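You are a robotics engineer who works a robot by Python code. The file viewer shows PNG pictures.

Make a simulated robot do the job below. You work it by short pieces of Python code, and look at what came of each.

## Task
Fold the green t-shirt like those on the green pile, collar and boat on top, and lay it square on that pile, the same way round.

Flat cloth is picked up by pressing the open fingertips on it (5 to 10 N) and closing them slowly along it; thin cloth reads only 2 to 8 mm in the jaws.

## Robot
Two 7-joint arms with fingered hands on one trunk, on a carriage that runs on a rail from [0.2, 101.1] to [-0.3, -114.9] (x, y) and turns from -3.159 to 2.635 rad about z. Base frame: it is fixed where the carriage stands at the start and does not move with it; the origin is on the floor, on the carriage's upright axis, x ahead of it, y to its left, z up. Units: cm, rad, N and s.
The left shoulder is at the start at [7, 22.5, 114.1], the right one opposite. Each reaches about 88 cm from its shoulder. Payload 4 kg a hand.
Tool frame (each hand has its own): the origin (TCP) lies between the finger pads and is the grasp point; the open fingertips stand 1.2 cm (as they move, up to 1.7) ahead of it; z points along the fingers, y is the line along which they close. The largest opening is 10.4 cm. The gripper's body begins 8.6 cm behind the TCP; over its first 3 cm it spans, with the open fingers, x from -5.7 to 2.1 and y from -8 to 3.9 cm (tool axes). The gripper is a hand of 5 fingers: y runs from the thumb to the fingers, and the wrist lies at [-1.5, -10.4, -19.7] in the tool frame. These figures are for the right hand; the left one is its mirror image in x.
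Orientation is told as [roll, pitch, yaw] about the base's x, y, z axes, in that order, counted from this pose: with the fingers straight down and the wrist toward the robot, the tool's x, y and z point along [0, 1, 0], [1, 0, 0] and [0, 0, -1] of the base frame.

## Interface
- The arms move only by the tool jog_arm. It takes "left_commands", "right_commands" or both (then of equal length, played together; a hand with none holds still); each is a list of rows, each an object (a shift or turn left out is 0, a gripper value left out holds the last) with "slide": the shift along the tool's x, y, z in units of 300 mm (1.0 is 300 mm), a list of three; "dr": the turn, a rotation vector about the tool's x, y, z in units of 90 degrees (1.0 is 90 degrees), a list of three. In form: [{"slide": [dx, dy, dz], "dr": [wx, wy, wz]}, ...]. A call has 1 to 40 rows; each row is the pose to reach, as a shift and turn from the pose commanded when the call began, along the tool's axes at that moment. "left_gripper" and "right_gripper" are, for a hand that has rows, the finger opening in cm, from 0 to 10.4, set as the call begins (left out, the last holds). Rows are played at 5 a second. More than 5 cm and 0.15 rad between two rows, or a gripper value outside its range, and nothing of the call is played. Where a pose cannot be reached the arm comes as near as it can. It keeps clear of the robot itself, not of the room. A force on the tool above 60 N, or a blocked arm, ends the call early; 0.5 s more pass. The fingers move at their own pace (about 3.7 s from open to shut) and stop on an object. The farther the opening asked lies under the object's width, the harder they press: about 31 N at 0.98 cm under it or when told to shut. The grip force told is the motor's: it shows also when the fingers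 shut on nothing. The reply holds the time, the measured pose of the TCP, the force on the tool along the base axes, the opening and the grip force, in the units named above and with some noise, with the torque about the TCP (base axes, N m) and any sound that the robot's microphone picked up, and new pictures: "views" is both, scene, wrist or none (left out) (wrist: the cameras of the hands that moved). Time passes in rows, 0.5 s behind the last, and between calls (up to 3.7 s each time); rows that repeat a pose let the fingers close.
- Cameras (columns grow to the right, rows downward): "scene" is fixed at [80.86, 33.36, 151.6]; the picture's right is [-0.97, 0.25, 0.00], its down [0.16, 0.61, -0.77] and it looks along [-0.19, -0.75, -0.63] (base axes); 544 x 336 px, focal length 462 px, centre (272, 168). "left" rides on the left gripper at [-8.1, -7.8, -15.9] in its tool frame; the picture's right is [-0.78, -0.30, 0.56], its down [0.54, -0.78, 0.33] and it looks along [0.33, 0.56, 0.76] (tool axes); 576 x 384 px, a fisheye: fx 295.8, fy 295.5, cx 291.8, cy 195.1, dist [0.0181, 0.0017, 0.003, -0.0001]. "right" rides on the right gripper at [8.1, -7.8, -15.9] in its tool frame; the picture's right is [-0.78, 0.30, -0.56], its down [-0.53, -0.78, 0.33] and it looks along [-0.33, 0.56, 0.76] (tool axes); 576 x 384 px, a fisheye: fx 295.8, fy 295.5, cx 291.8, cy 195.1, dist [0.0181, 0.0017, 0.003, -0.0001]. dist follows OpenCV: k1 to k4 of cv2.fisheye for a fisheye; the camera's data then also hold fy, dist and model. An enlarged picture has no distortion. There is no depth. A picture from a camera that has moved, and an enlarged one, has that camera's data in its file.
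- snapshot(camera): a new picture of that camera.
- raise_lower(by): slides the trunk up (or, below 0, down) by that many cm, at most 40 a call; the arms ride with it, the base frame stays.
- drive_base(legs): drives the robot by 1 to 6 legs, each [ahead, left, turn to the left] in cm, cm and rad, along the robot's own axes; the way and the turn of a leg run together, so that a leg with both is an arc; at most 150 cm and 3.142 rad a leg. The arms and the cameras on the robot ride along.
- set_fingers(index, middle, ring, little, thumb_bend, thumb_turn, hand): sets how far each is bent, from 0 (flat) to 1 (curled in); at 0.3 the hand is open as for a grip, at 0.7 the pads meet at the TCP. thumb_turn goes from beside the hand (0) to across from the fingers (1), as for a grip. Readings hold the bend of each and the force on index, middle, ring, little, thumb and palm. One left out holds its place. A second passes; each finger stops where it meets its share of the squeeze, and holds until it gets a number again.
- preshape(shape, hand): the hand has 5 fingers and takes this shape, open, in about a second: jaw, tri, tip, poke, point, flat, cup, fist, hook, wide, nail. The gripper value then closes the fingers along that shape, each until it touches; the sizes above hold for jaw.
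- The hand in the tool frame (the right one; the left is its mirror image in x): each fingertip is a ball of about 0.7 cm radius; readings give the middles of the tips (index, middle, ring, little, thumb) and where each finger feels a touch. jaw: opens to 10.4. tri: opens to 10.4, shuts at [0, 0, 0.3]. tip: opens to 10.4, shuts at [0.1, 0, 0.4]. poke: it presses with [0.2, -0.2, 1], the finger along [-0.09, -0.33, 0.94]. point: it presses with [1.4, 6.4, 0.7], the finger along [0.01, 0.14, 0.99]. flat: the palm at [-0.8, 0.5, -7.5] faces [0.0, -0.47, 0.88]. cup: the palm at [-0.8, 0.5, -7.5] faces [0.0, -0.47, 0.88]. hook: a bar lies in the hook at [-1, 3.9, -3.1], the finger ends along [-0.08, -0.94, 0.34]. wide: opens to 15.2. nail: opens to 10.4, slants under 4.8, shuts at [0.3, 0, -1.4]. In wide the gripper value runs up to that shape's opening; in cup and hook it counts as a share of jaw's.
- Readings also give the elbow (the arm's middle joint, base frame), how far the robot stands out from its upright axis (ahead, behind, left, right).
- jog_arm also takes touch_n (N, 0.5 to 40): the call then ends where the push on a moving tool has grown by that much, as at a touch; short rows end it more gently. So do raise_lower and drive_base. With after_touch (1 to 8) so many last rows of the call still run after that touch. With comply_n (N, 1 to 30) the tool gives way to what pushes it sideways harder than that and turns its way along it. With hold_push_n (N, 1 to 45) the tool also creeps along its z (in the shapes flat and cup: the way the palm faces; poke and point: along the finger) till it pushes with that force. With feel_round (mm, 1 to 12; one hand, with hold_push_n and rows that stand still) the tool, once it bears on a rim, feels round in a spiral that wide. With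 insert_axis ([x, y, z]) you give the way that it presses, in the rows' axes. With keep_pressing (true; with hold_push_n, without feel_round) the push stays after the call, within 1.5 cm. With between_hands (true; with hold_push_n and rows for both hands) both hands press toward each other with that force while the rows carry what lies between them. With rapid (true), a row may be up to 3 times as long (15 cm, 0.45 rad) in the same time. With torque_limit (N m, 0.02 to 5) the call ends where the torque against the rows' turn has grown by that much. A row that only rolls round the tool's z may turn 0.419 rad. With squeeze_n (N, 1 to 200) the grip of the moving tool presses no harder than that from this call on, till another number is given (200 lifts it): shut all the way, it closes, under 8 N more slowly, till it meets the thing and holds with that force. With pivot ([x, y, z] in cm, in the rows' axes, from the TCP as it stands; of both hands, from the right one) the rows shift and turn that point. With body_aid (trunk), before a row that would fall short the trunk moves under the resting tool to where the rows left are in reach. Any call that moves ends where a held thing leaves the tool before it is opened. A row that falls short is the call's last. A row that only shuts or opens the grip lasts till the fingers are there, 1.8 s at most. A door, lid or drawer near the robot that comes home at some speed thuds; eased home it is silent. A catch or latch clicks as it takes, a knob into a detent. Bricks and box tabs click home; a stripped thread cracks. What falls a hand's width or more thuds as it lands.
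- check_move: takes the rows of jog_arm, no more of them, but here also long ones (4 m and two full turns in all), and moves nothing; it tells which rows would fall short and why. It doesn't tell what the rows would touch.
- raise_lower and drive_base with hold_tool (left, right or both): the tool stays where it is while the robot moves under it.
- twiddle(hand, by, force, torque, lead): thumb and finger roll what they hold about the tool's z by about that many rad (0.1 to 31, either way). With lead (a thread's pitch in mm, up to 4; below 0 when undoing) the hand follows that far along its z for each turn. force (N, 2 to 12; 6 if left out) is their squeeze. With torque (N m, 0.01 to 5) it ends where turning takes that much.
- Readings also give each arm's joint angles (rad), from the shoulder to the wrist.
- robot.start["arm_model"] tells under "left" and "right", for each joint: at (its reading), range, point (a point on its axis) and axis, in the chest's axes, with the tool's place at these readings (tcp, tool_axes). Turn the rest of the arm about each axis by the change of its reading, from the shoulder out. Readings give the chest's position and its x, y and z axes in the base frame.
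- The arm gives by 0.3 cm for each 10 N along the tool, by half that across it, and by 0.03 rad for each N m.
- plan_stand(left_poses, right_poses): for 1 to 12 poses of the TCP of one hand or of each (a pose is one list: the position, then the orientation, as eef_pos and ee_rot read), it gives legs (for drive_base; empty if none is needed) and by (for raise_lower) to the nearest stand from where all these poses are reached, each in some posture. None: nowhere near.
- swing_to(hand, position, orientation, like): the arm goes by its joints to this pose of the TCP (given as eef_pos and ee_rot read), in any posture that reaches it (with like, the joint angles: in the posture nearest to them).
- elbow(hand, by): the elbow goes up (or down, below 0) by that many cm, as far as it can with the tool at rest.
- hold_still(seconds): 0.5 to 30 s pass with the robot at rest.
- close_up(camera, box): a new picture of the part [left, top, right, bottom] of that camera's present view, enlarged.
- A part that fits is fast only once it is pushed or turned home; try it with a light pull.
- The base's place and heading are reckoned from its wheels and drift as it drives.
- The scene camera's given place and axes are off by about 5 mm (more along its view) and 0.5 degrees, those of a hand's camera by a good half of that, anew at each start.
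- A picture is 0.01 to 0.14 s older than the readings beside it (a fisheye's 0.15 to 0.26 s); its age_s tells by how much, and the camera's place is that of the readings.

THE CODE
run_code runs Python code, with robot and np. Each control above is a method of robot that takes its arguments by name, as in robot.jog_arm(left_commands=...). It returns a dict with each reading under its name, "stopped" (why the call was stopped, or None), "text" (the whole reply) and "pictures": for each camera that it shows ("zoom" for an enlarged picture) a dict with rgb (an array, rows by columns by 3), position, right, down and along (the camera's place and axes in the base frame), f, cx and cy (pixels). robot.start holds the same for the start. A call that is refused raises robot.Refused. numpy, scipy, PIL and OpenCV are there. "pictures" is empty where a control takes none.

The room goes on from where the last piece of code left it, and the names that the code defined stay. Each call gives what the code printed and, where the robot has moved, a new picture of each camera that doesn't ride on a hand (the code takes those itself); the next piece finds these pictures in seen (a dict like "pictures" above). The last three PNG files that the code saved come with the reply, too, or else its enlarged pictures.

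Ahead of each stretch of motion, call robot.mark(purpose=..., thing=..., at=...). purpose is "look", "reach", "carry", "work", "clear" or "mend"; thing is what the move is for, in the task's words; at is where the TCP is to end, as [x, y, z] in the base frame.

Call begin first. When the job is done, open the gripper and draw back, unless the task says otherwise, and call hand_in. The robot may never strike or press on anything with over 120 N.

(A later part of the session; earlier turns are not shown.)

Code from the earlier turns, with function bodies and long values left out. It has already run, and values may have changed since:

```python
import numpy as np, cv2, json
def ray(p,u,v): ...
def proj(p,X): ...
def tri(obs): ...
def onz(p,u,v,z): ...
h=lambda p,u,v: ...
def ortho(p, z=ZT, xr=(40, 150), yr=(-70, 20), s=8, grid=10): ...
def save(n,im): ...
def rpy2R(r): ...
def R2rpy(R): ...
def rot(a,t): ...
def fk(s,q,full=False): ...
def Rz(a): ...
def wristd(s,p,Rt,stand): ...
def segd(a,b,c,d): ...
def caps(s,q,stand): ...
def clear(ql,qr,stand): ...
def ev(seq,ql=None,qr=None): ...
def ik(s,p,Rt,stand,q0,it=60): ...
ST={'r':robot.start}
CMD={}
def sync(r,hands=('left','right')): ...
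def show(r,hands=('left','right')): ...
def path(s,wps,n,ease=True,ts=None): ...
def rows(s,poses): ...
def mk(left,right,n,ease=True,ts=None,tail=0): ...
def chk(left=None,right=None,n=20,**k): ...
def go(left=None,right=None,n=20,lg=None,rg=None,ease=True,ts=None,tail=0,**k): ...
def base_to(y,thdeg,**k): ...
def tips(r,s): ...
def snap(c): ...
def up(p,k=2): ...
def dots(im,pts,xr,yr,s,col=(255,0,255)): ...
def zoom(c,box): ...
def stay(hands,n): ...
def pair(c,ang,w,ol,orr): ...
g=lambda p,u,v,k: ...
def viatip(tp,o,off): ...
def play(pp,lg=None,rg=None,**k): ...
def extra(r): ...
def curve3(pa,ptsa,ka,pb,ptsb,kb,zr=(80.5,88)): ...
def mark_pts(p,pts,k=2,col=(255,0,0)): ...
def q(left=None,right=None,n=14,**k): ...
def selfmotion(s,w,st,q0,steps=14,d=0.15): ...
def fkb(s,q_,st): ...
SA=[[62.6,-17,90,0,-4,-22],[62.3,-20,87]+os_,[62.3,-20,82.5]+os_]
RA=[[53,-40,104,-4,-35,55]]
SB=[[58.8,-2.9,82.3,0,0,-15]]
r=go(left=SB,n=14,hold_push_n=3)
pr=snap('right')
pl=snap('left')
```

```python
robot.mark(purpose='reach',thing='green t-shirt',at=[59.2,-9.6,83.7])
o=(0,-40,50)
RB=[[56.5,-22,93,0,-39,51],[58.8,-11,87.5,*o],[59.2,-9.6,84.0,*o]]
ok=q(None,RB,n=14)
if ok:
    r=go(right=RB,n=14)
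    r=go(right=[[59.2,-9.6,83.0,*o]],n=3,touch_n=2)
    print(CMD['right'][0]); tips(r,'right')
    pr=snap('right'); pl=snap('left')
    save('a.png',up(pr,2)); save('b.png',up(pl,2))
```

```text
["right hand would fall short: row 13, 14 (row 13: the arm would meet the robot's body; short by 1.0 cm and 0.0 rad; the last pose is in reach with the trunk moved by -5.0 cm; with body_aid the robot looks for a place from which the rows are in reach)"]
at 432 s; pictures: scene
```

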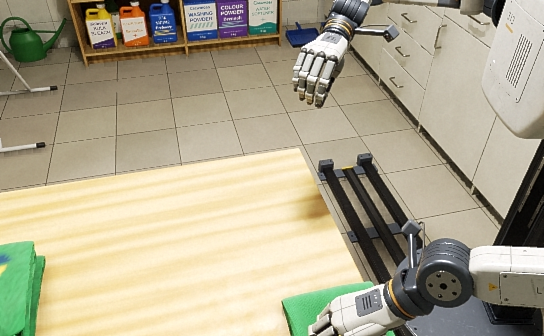

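```python
for o,p in [((0,-40,50),(58.2,-10.7)),((0,-45,55),(58.5,-10.3)),((0,-45,62),(58.5,-10.3)),((0,-48,55),(58.5,-10.0)),((0,-48,65),(58.5,-10.0)),((0,-45,45),(58.5,-10.3))]:
    RB=[[56.5,-22,93,0,-39,53],[p[0]-0.4,p[1]-1.3,87.5,*o],[p[0],p[1],84.0,*o],[p[0],p[1],82.6,*o]]
    print(o,p,q(None,RB,n=16))
```

```text
['every row is in reach']
(0, -40, 50) (58.2, -10.7) True
    ["right hand would fall short: row 15 (row 15: the arm would meet the robot's body; short by 0.9 cm and 0.0 rad; the last pose is in reach with the trunk moved by -5.0 cm; with body_aid the robot looks for a place from which the rows are in reach)"]
(0, -45, 55) (58.5, -10.3) False
    ['every row is in reach']
(0, -45, 62) (58.5, -10.3) True
    ["right hand would fall short: row 14 (row 14: the arm would meet the robot's body; short by 0.5 cm and 0.0 rad; the last pose is in reach with the trunk moved by -5.0 cm; with body_aid the robot looks for a place from which the rows are in reach)"]
(0, -48, 55) (58.5, -10.0) False
    ["right hand would fall short: row 15, 16 (row 15: the arm would meet the robot's body; short by 0.7 cm and 0.0 rad; the last pose is in reach with the trunk moved by -5.0 cm; with body_aid the robot looks for a place from which the rows are in reach)"]
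(0, -48, 65) (58.5, -10.0) False
    ['every row is in reach']
(0, -45, 45) (58.5, -10.3) True
at 435 s; pictures: scene
```

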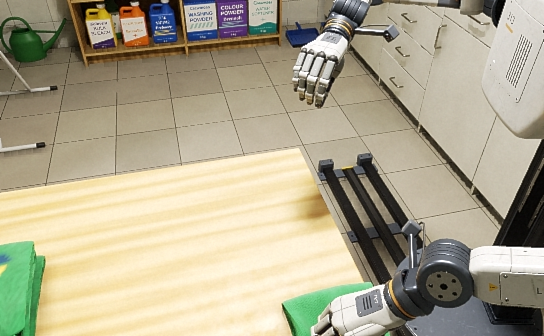

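```python
robot.mark(purpose='reach',thing='green t-shirt',at=[58.2,-10.7,83.2])
o=(0,-40,50); p=(58.2,-10.7)
RB=[[56.5,-22,93,0,-39,53],[p[0]-0.3,p[1]-1.0,87.5,*o],[p[0],p[1],83.3,*o]]
ok=q(None,RB,n=14)
if ok:
    r=go(right=RB,n=14,rg=1.3)
    print(CMD['right'][0]); print(tips(r,'right'))
    pr=snap('right'); pl=snap('left')
    save('a.png',up(pr,2)); save('b.png',up(pl,2))
```

```text
['every row is in reach']
t 439.5 stopped None base [-0.04, -36.18, -0.249] chest [-0.13, -35.97, 114.1]
  right [58.04, -10.68, 83.37] [  0.3 -39.9  50.1] F [0.2, 0.6, -0.2] w 1.26 g 0.0 ff [0.1, 0.0, 0.0, 0.0, 0.1, 0.0] el [29.6, -54.7, 96.0]
  >> right joints allow a turn about the tool's z of: [0.0, -0.524]
[ 58.2 -10.7  83.3]
[[ 58.32531214  -9.32280601  83.82345501]
 [ 59.72914801 -10.40353519  83.92429795]
 [ 60.70789621 -11.60573229  84.22921448]
 [ 61.48945307 -12.93987402  85.24343079]
 [ 57.49862457 -11.38692874  82.23559954]]
at 440 s; pictures: scene, a.png, b.png
```

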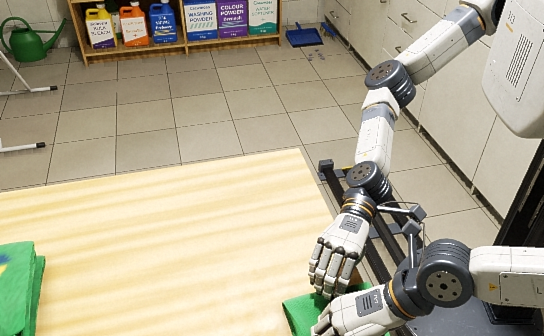

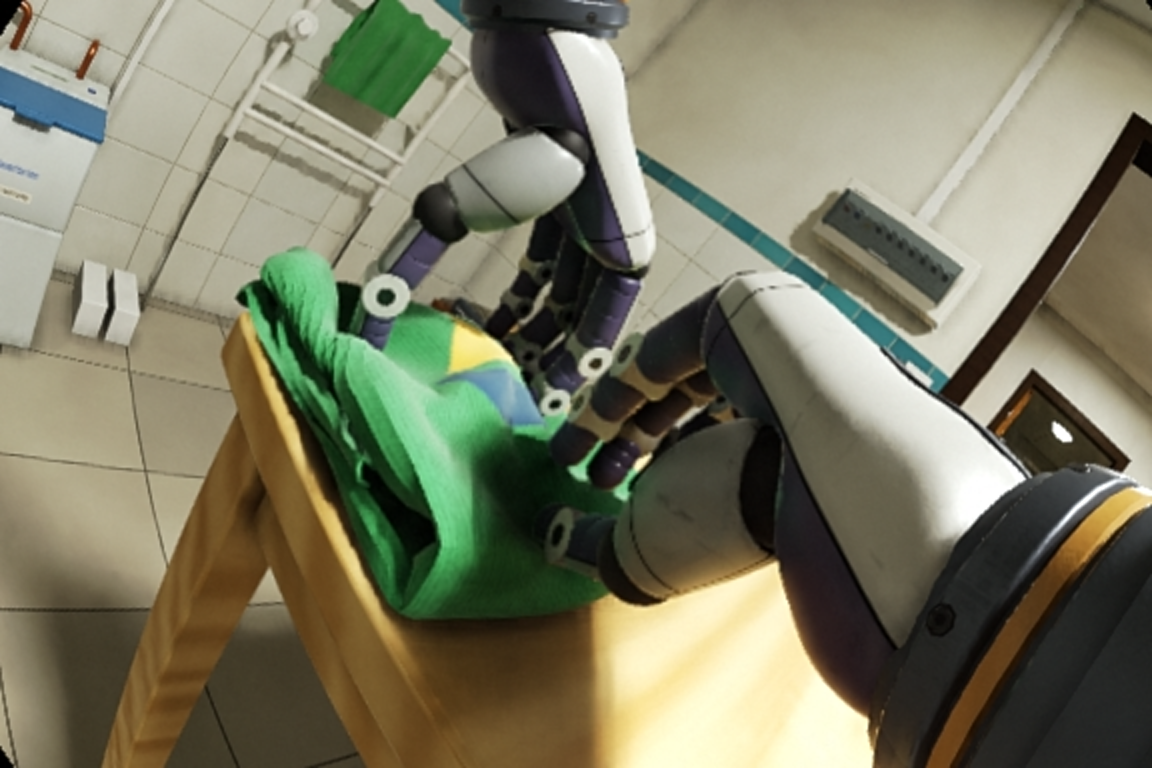

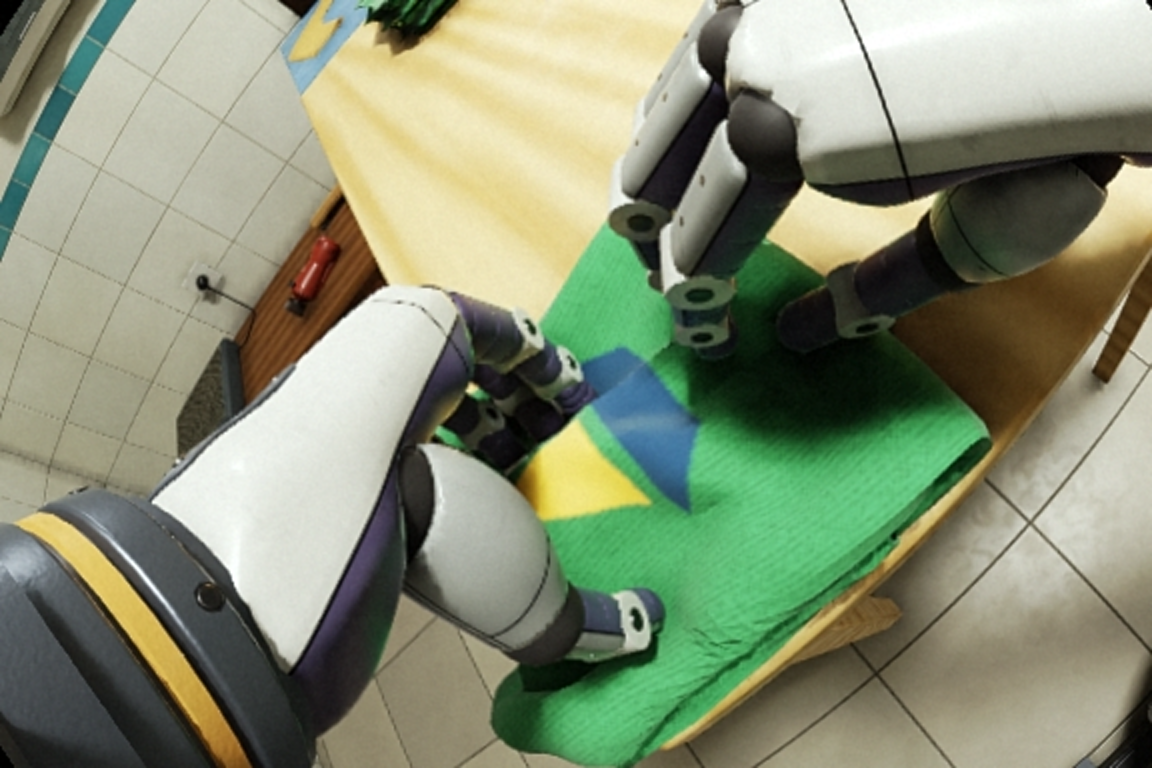

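```python
robot.mark(purpose='work',thing='green t-shirt',at=[58.1,-10.7,82.85])
r=go(right=[[58.1,-10.7,82.85,0,-40,50]],n=2)
print(tips(r,'right')[4])
SC1=[[58.6,-2.5,88,0,-6,-15],[52,4,92,0,-35,-14],[47,6,86,0,-58,-12],[47,5.6,81,0,-62,-12]]
ok=q(SC1,None,n=20)
if ok and r['stopped'] is None:
    robot.mark(purpose='reach',thing='green t-shirt',at=[47,5.6,81])
    r=go(left=SC1,n=20,lg=8)
    show(r,['right']); print(tips(r,'left'))
    pr=snap('right'); pl=snap('left')
    save('a.png',up(pr,2)); save('b.png',up(pl,2))
```

```text
t 440.2 stopped None base [-0.04, -36.18, -0.249] chest [-0.14, -35.97, 114.1]
  right [57.98, -10.71, 82.96] [  0.2 -39.9  50.1] F [-0.1, 0.9, 0.3] w 1.26 g 0.0 ff [0.0, 0.1, 0.1, 0.0, 0.0, 0.0] el [29.4, -54.6, 95.7]
  >> right joints allow a turn about the tool's z of: [0.0, -0.524]
[ 57.43905302 -11.41735216  81.82565909]
    ['every row is in reach']
t 446.2 stopped None base [-0.04, -36.18, -0.249] chest [-0.12, -35.95, 114.12]
  left [47.01, 5.64, 80.89] [ -0.2 -62.  -11.7] F [-2.6, 2.2, -0.9] w 7.8 g 0.0 ff [0.0, 0.1, 0.0, 0.0, 0.0, 0.1] el [0.9, -8.8, 82.8]
  >> left joints allow a turn about the tool's z of: [4.712, -1.745]
t 446.2 stopped None base [-0.04, -36.18, -0.249] chest [-0.12, -35.95, 114.12]
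  right [57.98, -10.73, 82.93] [  0.3 -39.9  50. ] F [0.0, 1.3, 1.5] w 1.33 g 0.0 ff [0.0, 0.0, 0.0, 0.1, 0.0, 0.0] el [29.4, -54.7, 95.8]
[[49.40915632  4.4577296  84.84780061]
 [49.70403196  6.16354927 84.83271328]
 [49.79003072  7.8319496  85.00166465]
 [48.73755988  9.57738894 85.60195344]
 [45.02170919  5.99921287 76.53892361]]
at 447 s; pictures: scene, a.png, b.png
```

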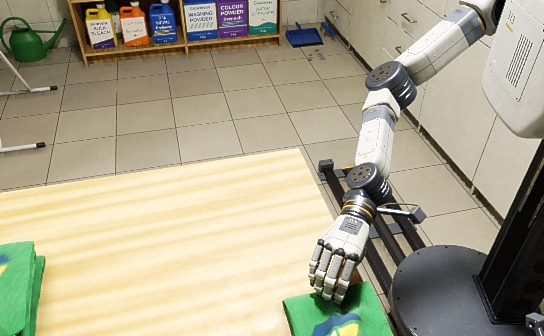

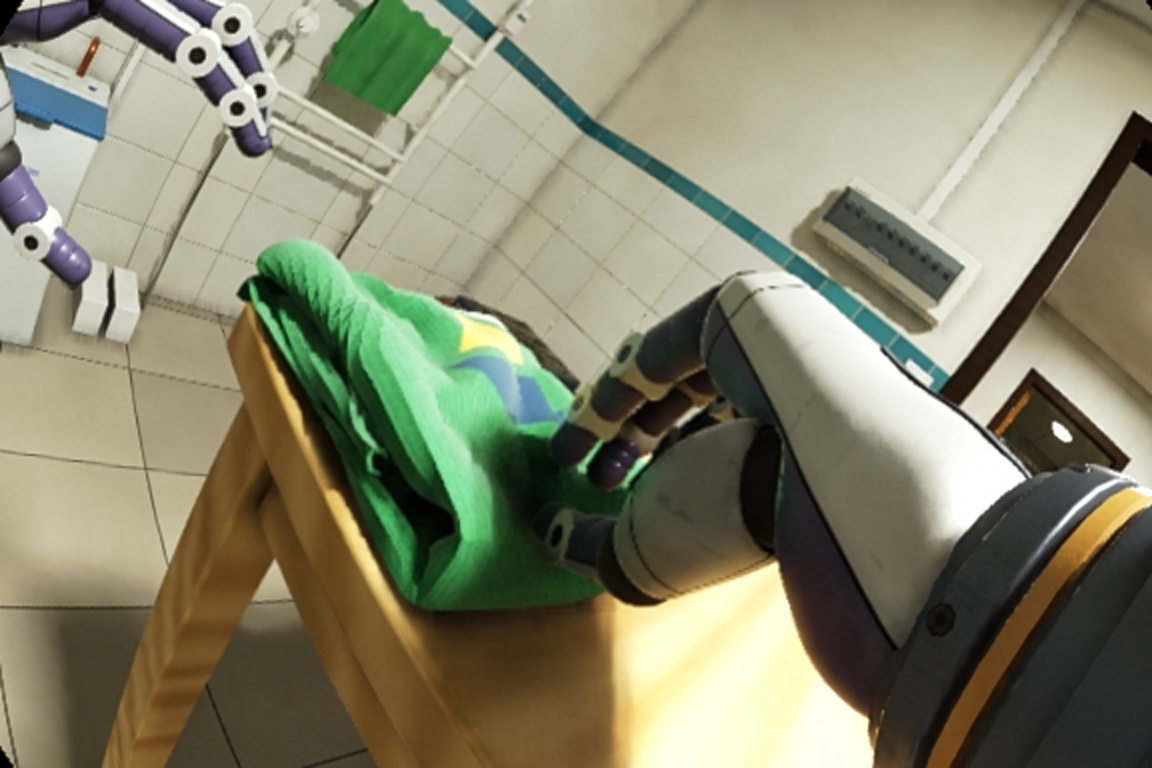

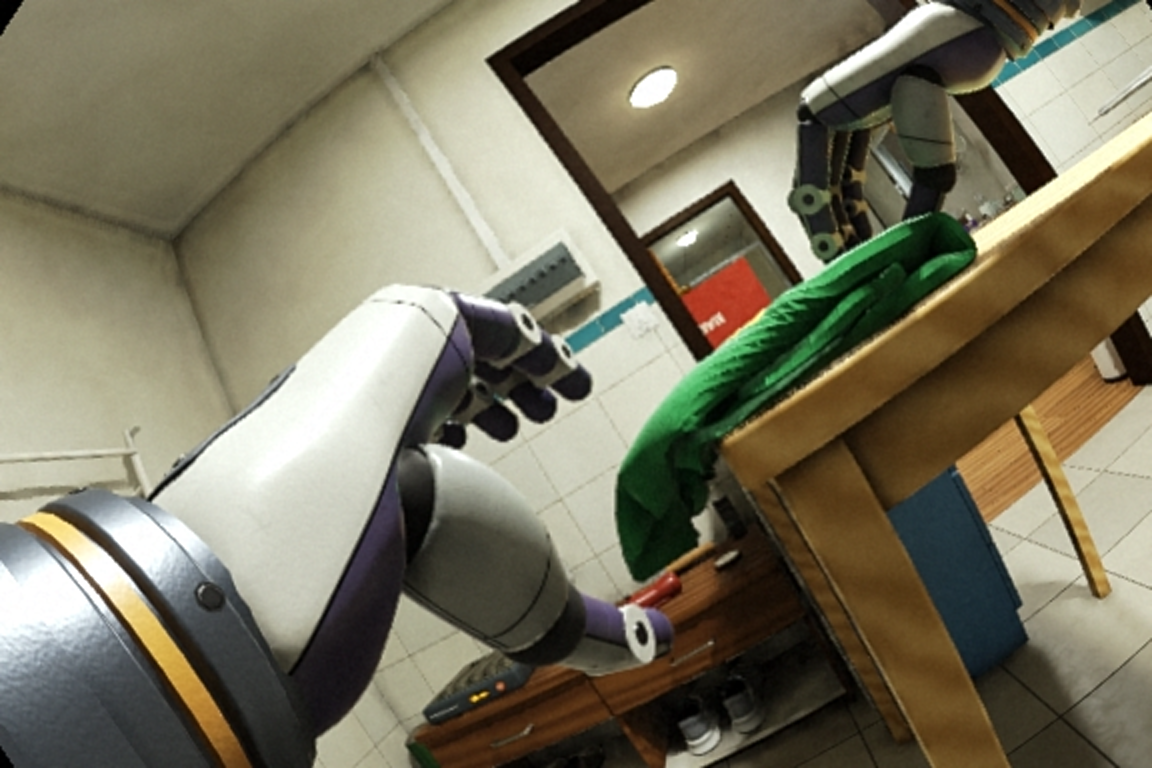

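```python
import cv2
pz=zoom('left',[285,165,420,315])
def planeview(p,x0,yr,zr,s=50,grid=1):
    ys=np.arange(yr[1],yr[0],-1/s); zs=np.arange(zr[1],zr[0],-1/s)
    Y,Z=np.meshgrid(ys,zs)
    P=np.stack([np.full(Y.size,x0),Y.ravel(),Z.ravel()],1)
    uv=np.array(proj(p,P))
    if uv.shape[0]==2: uv=uv.T
    im=cv2.remap(np.ascontiguousarray(p['rgb']),uv[:,0].reshape(Y.shape).astype(np.float32),uv[:,1].reshape(Y.shape).astype(np.float32),cv2.INTER_CUBIC)
    im=(255*(im/255.)**0.6).astype(np.uint8)
    for y in np.arange(np.ceil(yr[0]),yr[1],grid):
        c=int((yr[1]-y)*s); 
        if y%2==0: cv2.line(im,(c,0),(c,im.shape[0]),(255,80,80),1); cv2.putText(im,str(int(y)),(c+2,14),0,0.5,(255,0,0),1)
    for z in np.arange(np.ceil(zr[0]),zr[1],grid):
        c=int((zr[1]-z)*s); 
        if z%2==0: cv2.line(im,(0,c),(im.shape[1],c),(255,80,80),1); cv2.putText(im,str(int(z)),(2,c-2),0,0.5,(255,0,0),1)
    return im
print(pl['position'])
save('a.png',planeview(pz,58.7,(-4,12),(71,87)))
save('b.png',planeview(pz,51.2,(-4,12),(71,87)))
```

```text
[27.93  1.36 81.58]
at 447 s; pictures: a.png, b.png
```

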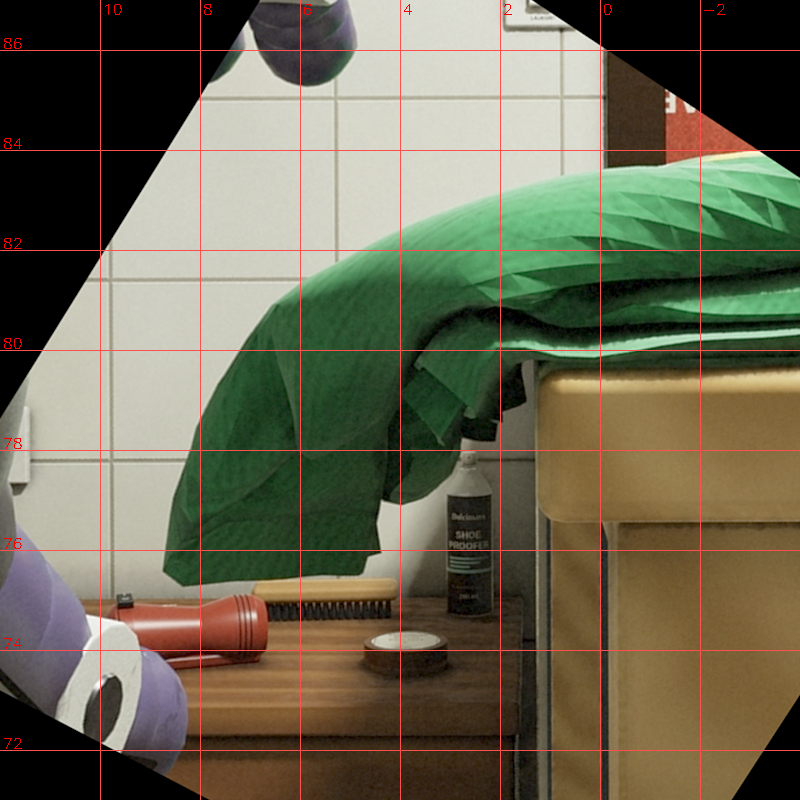

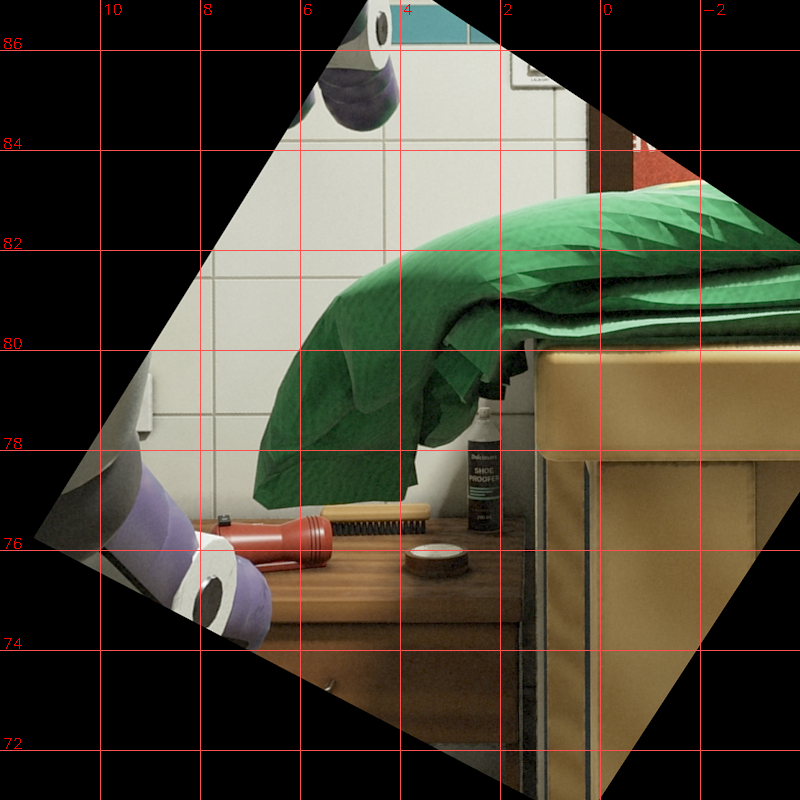

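```python
robot.mark(purpose='work',thing='green t-shirt',at=[58.0,-8.4,82.9])
r=base_to(-33.9,-14.25,hold_tool='left')
print(tips(ST['r'],'right')[4]); print(CMD['left'][0],CMD['right'][0])
pl=snap('left'); pr=snap('right')
pz=zoom('left',[285,175,420,325])
save('a.png',planeview(pz,58.7,(-4,12),(70,86)))
save('b.png',planeview(pz,51.2,(-4,12),(70,86)))
save('c.png',up(pr,2))
```

```text
t 447.8 stopped None base [-0.01, -33.76, -0.246] chest [-0.06, -33.8, 114.11]
  left [46.98, 5.53, 80.87] [ -0.1 -61.9 -11.7] F [-2.5, 2.1, -0.5] w 7.8 g 0.1 ff [0.0, 0.0, 0.1, 0.0, 0.0, 0.0] el [0.3, -8.3, 82.7]
  right [58.03, -8.58, 82.89] [  0.3 -39.8  50. ] F [0.4, 1.2, 0.5] w 1.4 g 0.0 ff [0.0, 0.0, 0.0, 0.0, 0.0, 0.0] el [29.4, -52.5, 95.8]
[57.40796587 -9.31955983 81.70668905]
[46.98  5.53 80.87] [58.03 -8.58 82.89]
at 448 s; pictures: scene, a.png, b.png, c.png
```

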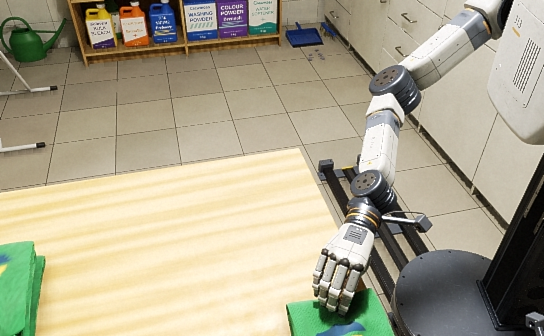

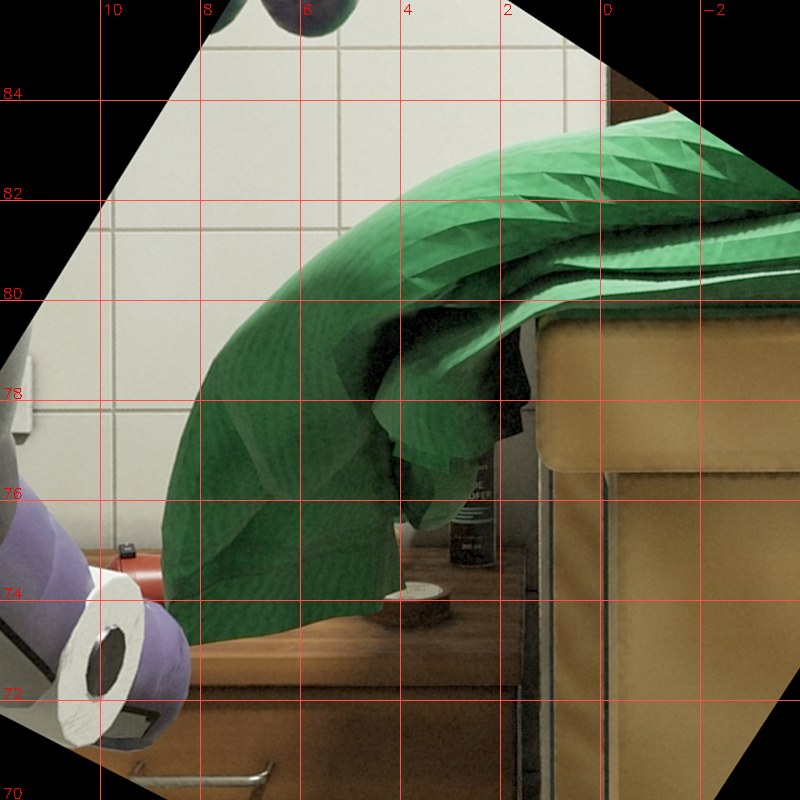

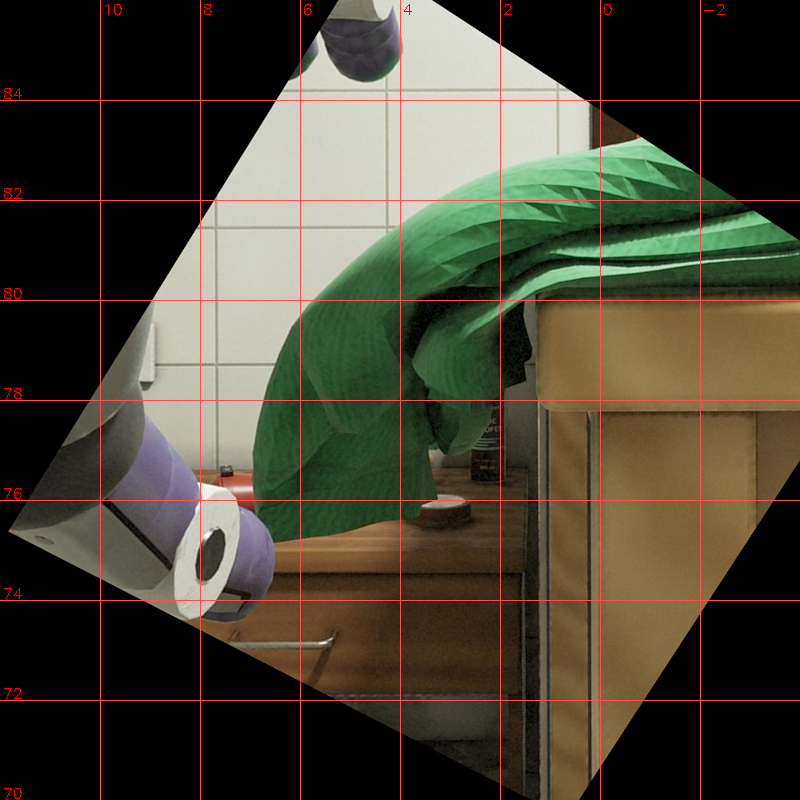

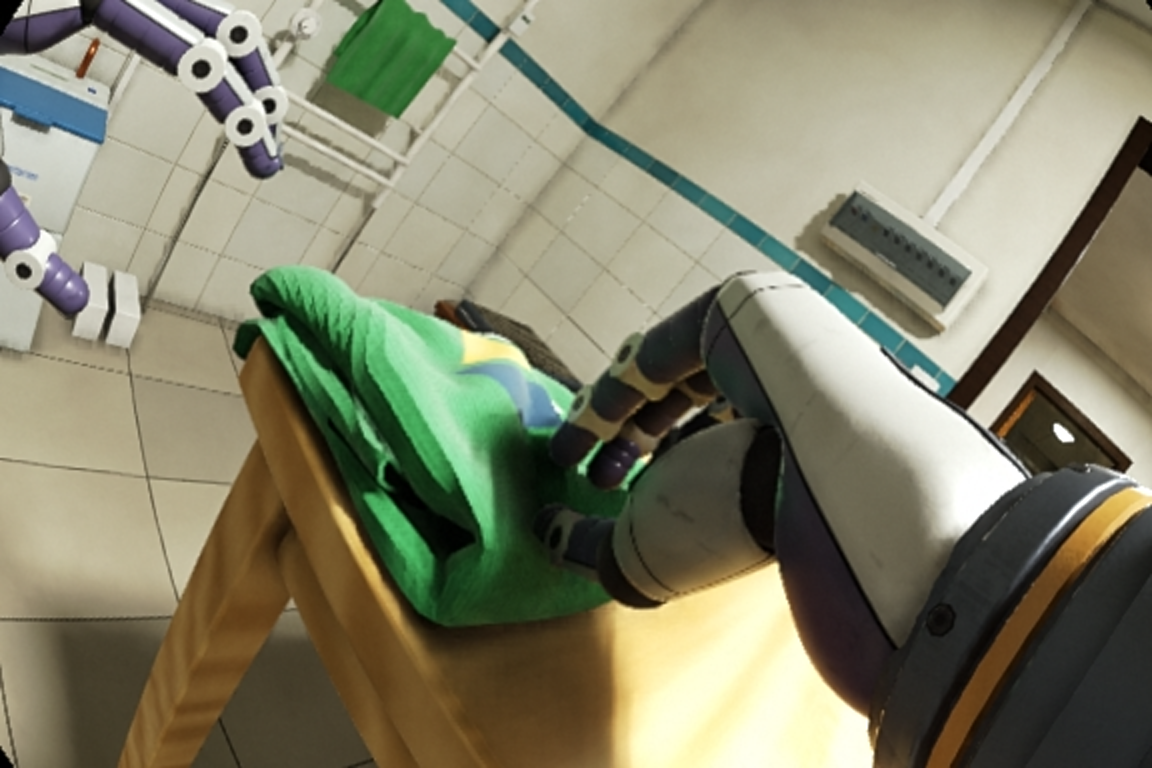

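```python
P,R=CMD['left']
def toolview(p,x0,s=50,yr=(-10,8),zr=(-14,3)):
    ys=np.arange(yr[1],yr[0],-1/s); zs=np.arange(zr[0],zr[1],1/s)
    Z,Y=np.meshgrid(zs,ys)
    T=np.stack([np.full(Y.size,x0),Y.ravel(),Z.ravel()],1)
    uv=np.array(proj(p,P+T@R.T))
    if uv.shape[0]==2: uv=uv.T
    im=cv2.remap(np.ascontiguousarray(p['rgb']),uv[:,0].reshape(Y.shape).astype(np.float32),uv[:,1].reshape(Y.shape).astype(np.float32),cv2.INTER_CUBIC)
    for y in range(yr[0],yr[1],2):
        c=int((yr[1]-y)*s); cv2.line(im,(0,c),(im.shape[1],c),(255,80,80),1); cv2.putText(im,str(y),(2,c-2),0,0.5,(255,0,0),1)
    for z in range(zr[0],zr[1],2):
        c=int((z-zr[0])*s); cv2.line(im,(c,0),(c,im.shape[0]),(255,80,80),1); cv2.putText(im,str(z),(c+2,14),0,0.5,(255,0,0),1)
    return im
save('a.png',toolview(pl,0.0)); save('b.png',toolview(pr,0.0))
print(ST['r']['left_fingertips'])
tp=tips(ST['r'],'left'); print(tp)
pz2=zoom('left',[270,250,390,370])
save('c.png',mark_pts(pz2,[tp[4]]) )
```

```text
[[-0.67, 4.71, 0.43], [1.06, 4.67, 0.38], [2.71, 4.7, 0.07], [4.2, 4.58, -1.44], [-0.05, -4.79, 0.26]]
[[49.38823566  4.34672539 84.82198206]
 [49.68007516  6.05308165 84.80863932]
 [49.76343001  7.72140593 84.97965417]
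 [48.70894602  9.46418694 85.58411909]
 [44.98338444  5.89146578 76.52292411]]
at 448 s; pictures: a.png, b.png, c.png
```

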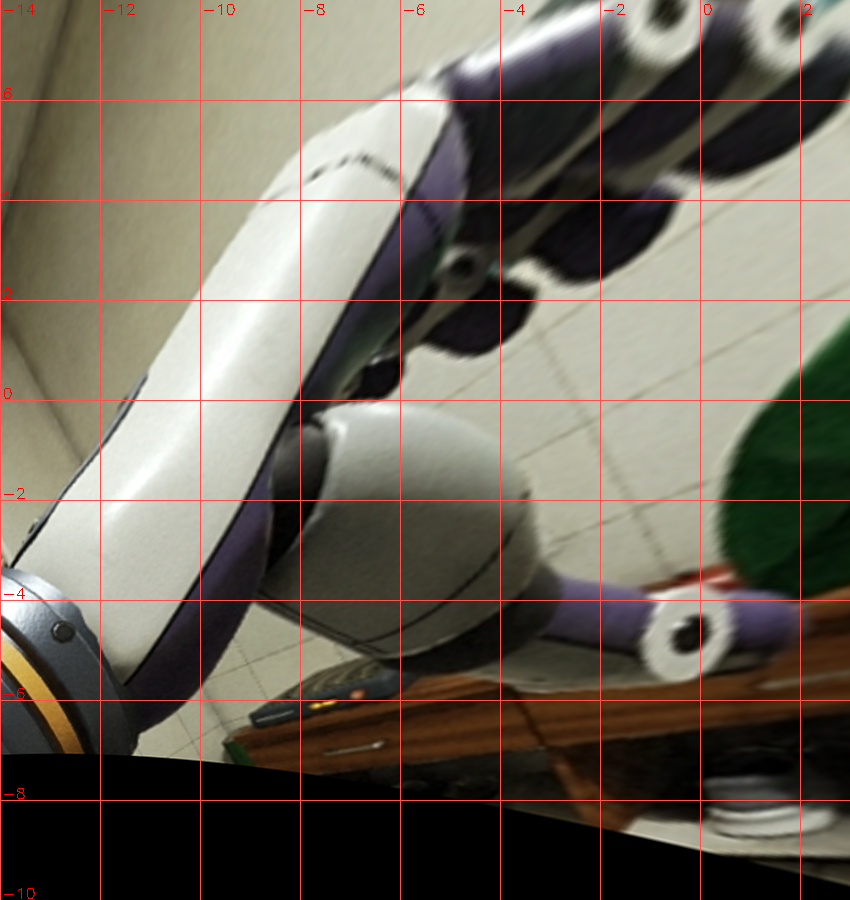

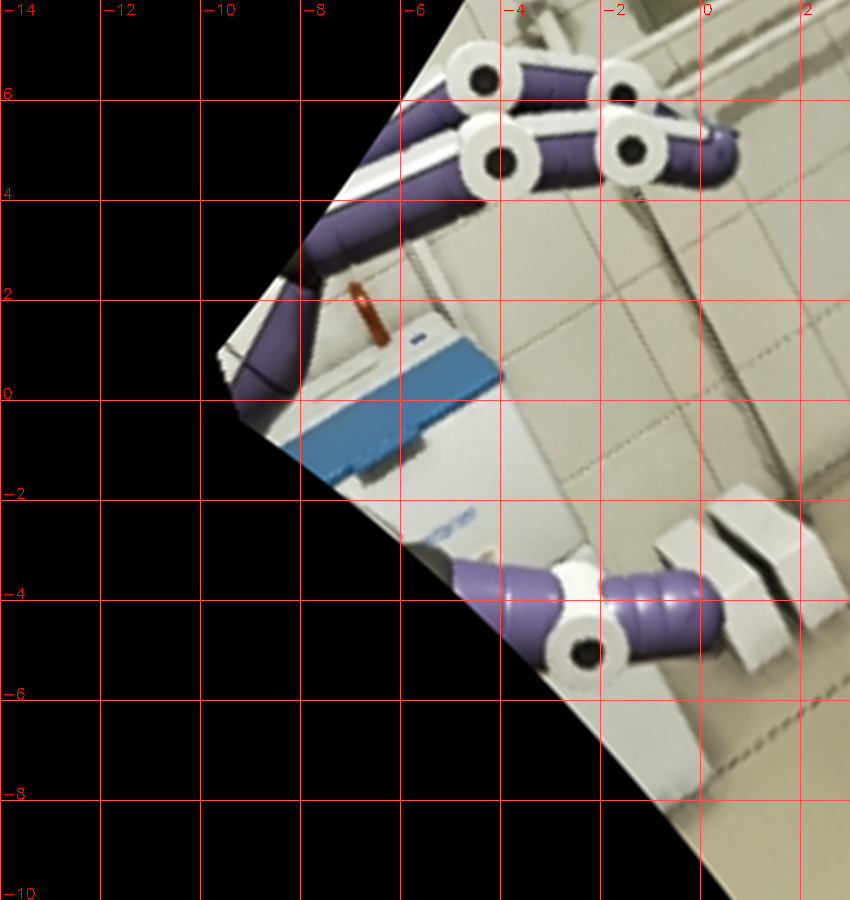

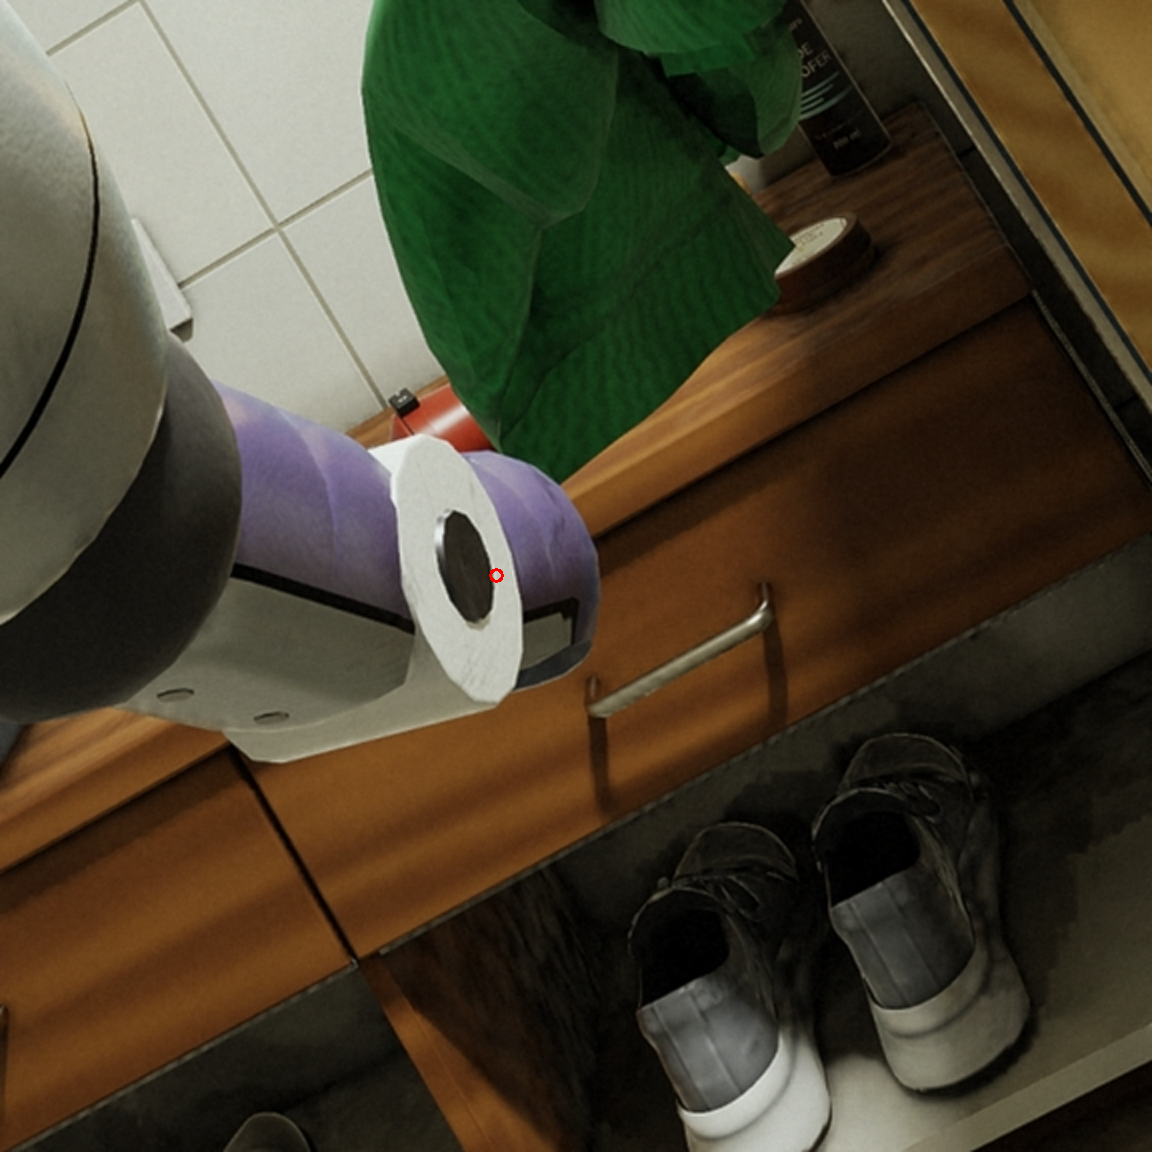

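```python
TO=np.array([0,-4.05,0.35])
print(viatip([49.2,2.25,78.4],(0,-76,-14),TO))
W1=[viatip([49.2,2.25,78.4],(0,-76,-14),TO)]
W2=[viatip([54,2.1,78.5],(0,-76,-14),TO),viatip([58,2.15,78.8],(0,-76,-14),TO)]
ok=q(W1+W2,None,n=16)
if ok:
    robot.mark(purpose='reach',thing='green t-shirt',at=[float(v) for v in W2[-1][:3]])
    r=go(left=W1,n=6,lg=6.5)
    print(tips(r,'left')[4])
    pl=snap('left'); pr=snap('right')
    pz=zoom('left',[250,200,400,350])
    save('a.png',planeview(pz,51.2,(-4,12),(71,87)))
    save('b.png',up(pr,2)); print(pl['position'])
```

```text
[np.float64(49.82116408589112), np.float64(2.0951263990268583), np.float64(82.41437035487768), 0, -76, -14]
    ['every row is in reach']
t 450.0 stopped None base [-0.01, -33.75, -0.246] chest [-0.11, -33.74, 114.16]
  left [49.8, 2.08, 82.45] [ -0.2 -76.3 -13.9] F [-3.4, 2.5, -0.6] w 6.44 g 0.1 ff [0.0, 0.1, 0.0, 0.1, 0.0, 0.0] el [4.3, -11.0, 81.2]
  >> left joints allow a turn about the tool's z of: [2.094, -1.92]
[49.15237281  2.20840181 78.47314295]
[31.   -1.58 78.74]
at 450 s; pictures: scene, a.png, b.png
```

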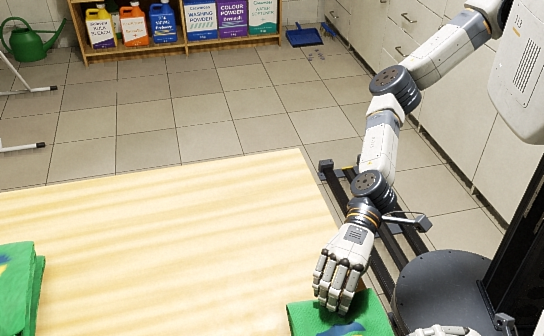

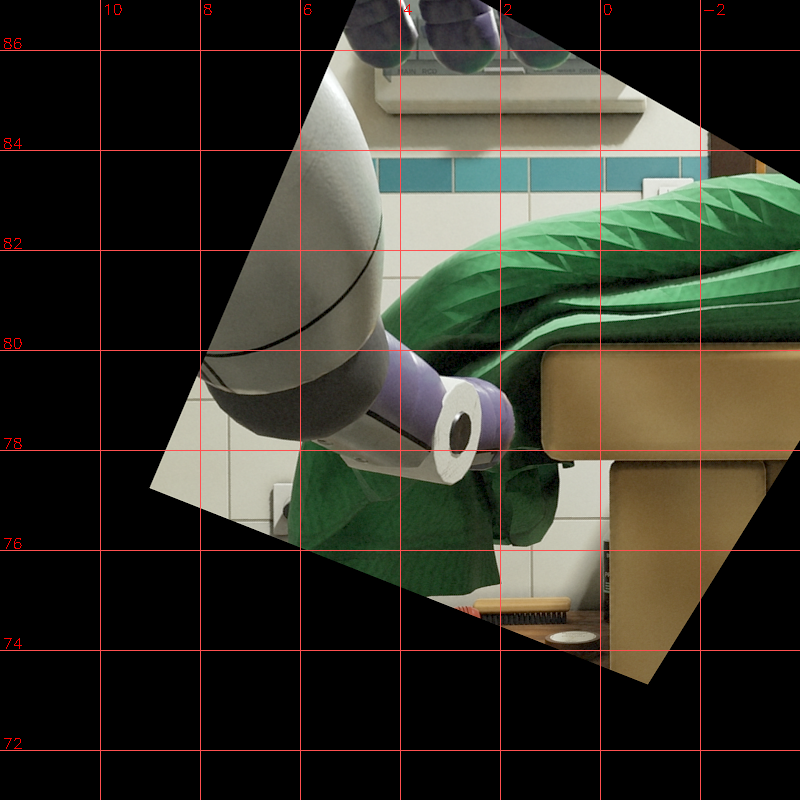

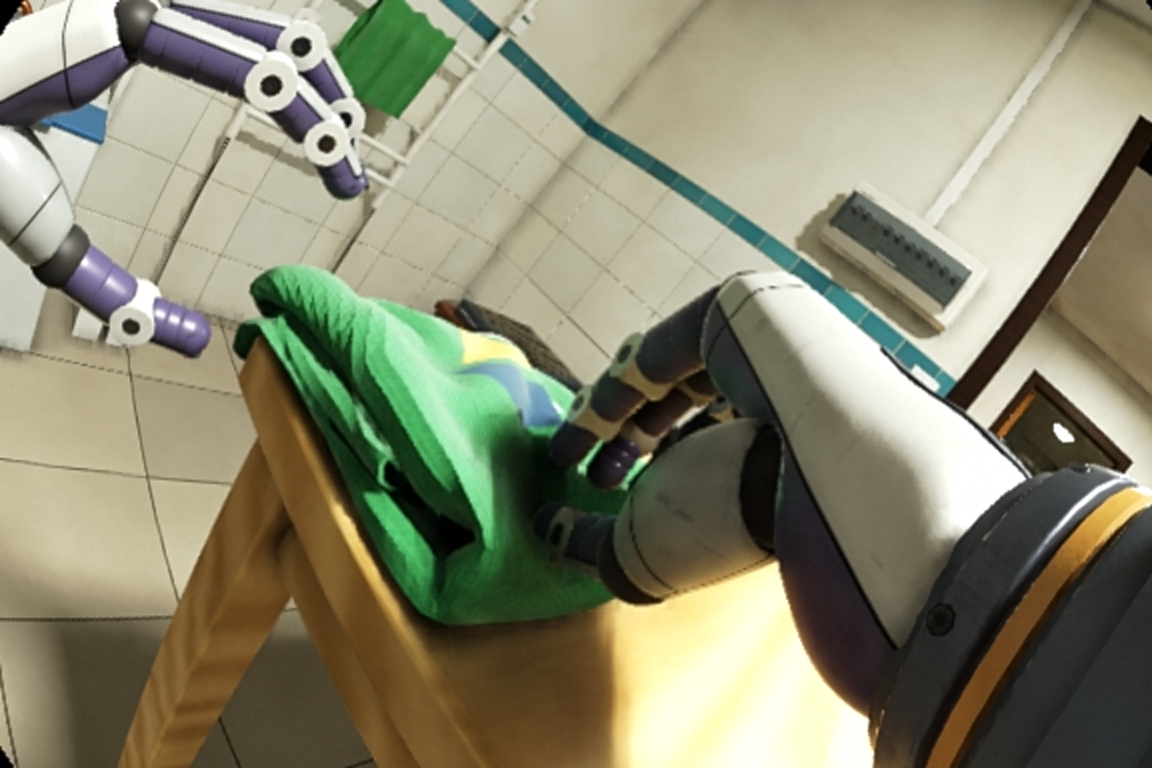

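```python
W2=[viatip([51.5,2.05,78.5],(0,-76,-14),TO),viatip([55,2.02,78.55],(0,-76,-14),TO),viatip([58,2.05,78.9],(0,-76,-14),TO)]
r=go(left=W2,n=14,touch_n=6)
print(tips(r,'left')[4])
pl=snap('left'); pr=snap('right')
pz=zoom('left',[220,170,420,370])
save('a.png',planeview(pz,54,(-6,10),(72,88)))
save('b.png',up(pr,2)); save('c.png',up(pl,2)); print(pl['position'])
```

```text
t 454.5 stopped None base [-0.01, -33.75, -0.246] chest [-0.11, -33.75, 114.11]
  left [58.58, 1.93, 82.89] [ -0.4 -76.2 -13.7] F [-3.5, 2.6, -0.6] w 6.47 g 0.0 ff [0.0, 0.0, 0.1, 0.0, 0.0, 0.0] el [11.3, -9.0, 80.4]
  >> left joints allow a turn about the tool's z of: [5.236, -1.92]
[57.92383551  2.05684076 78.91449254]
[39.74 -1.72 79.22]
at 455 s; pictures: scene, a.png, b.png, c.png
```

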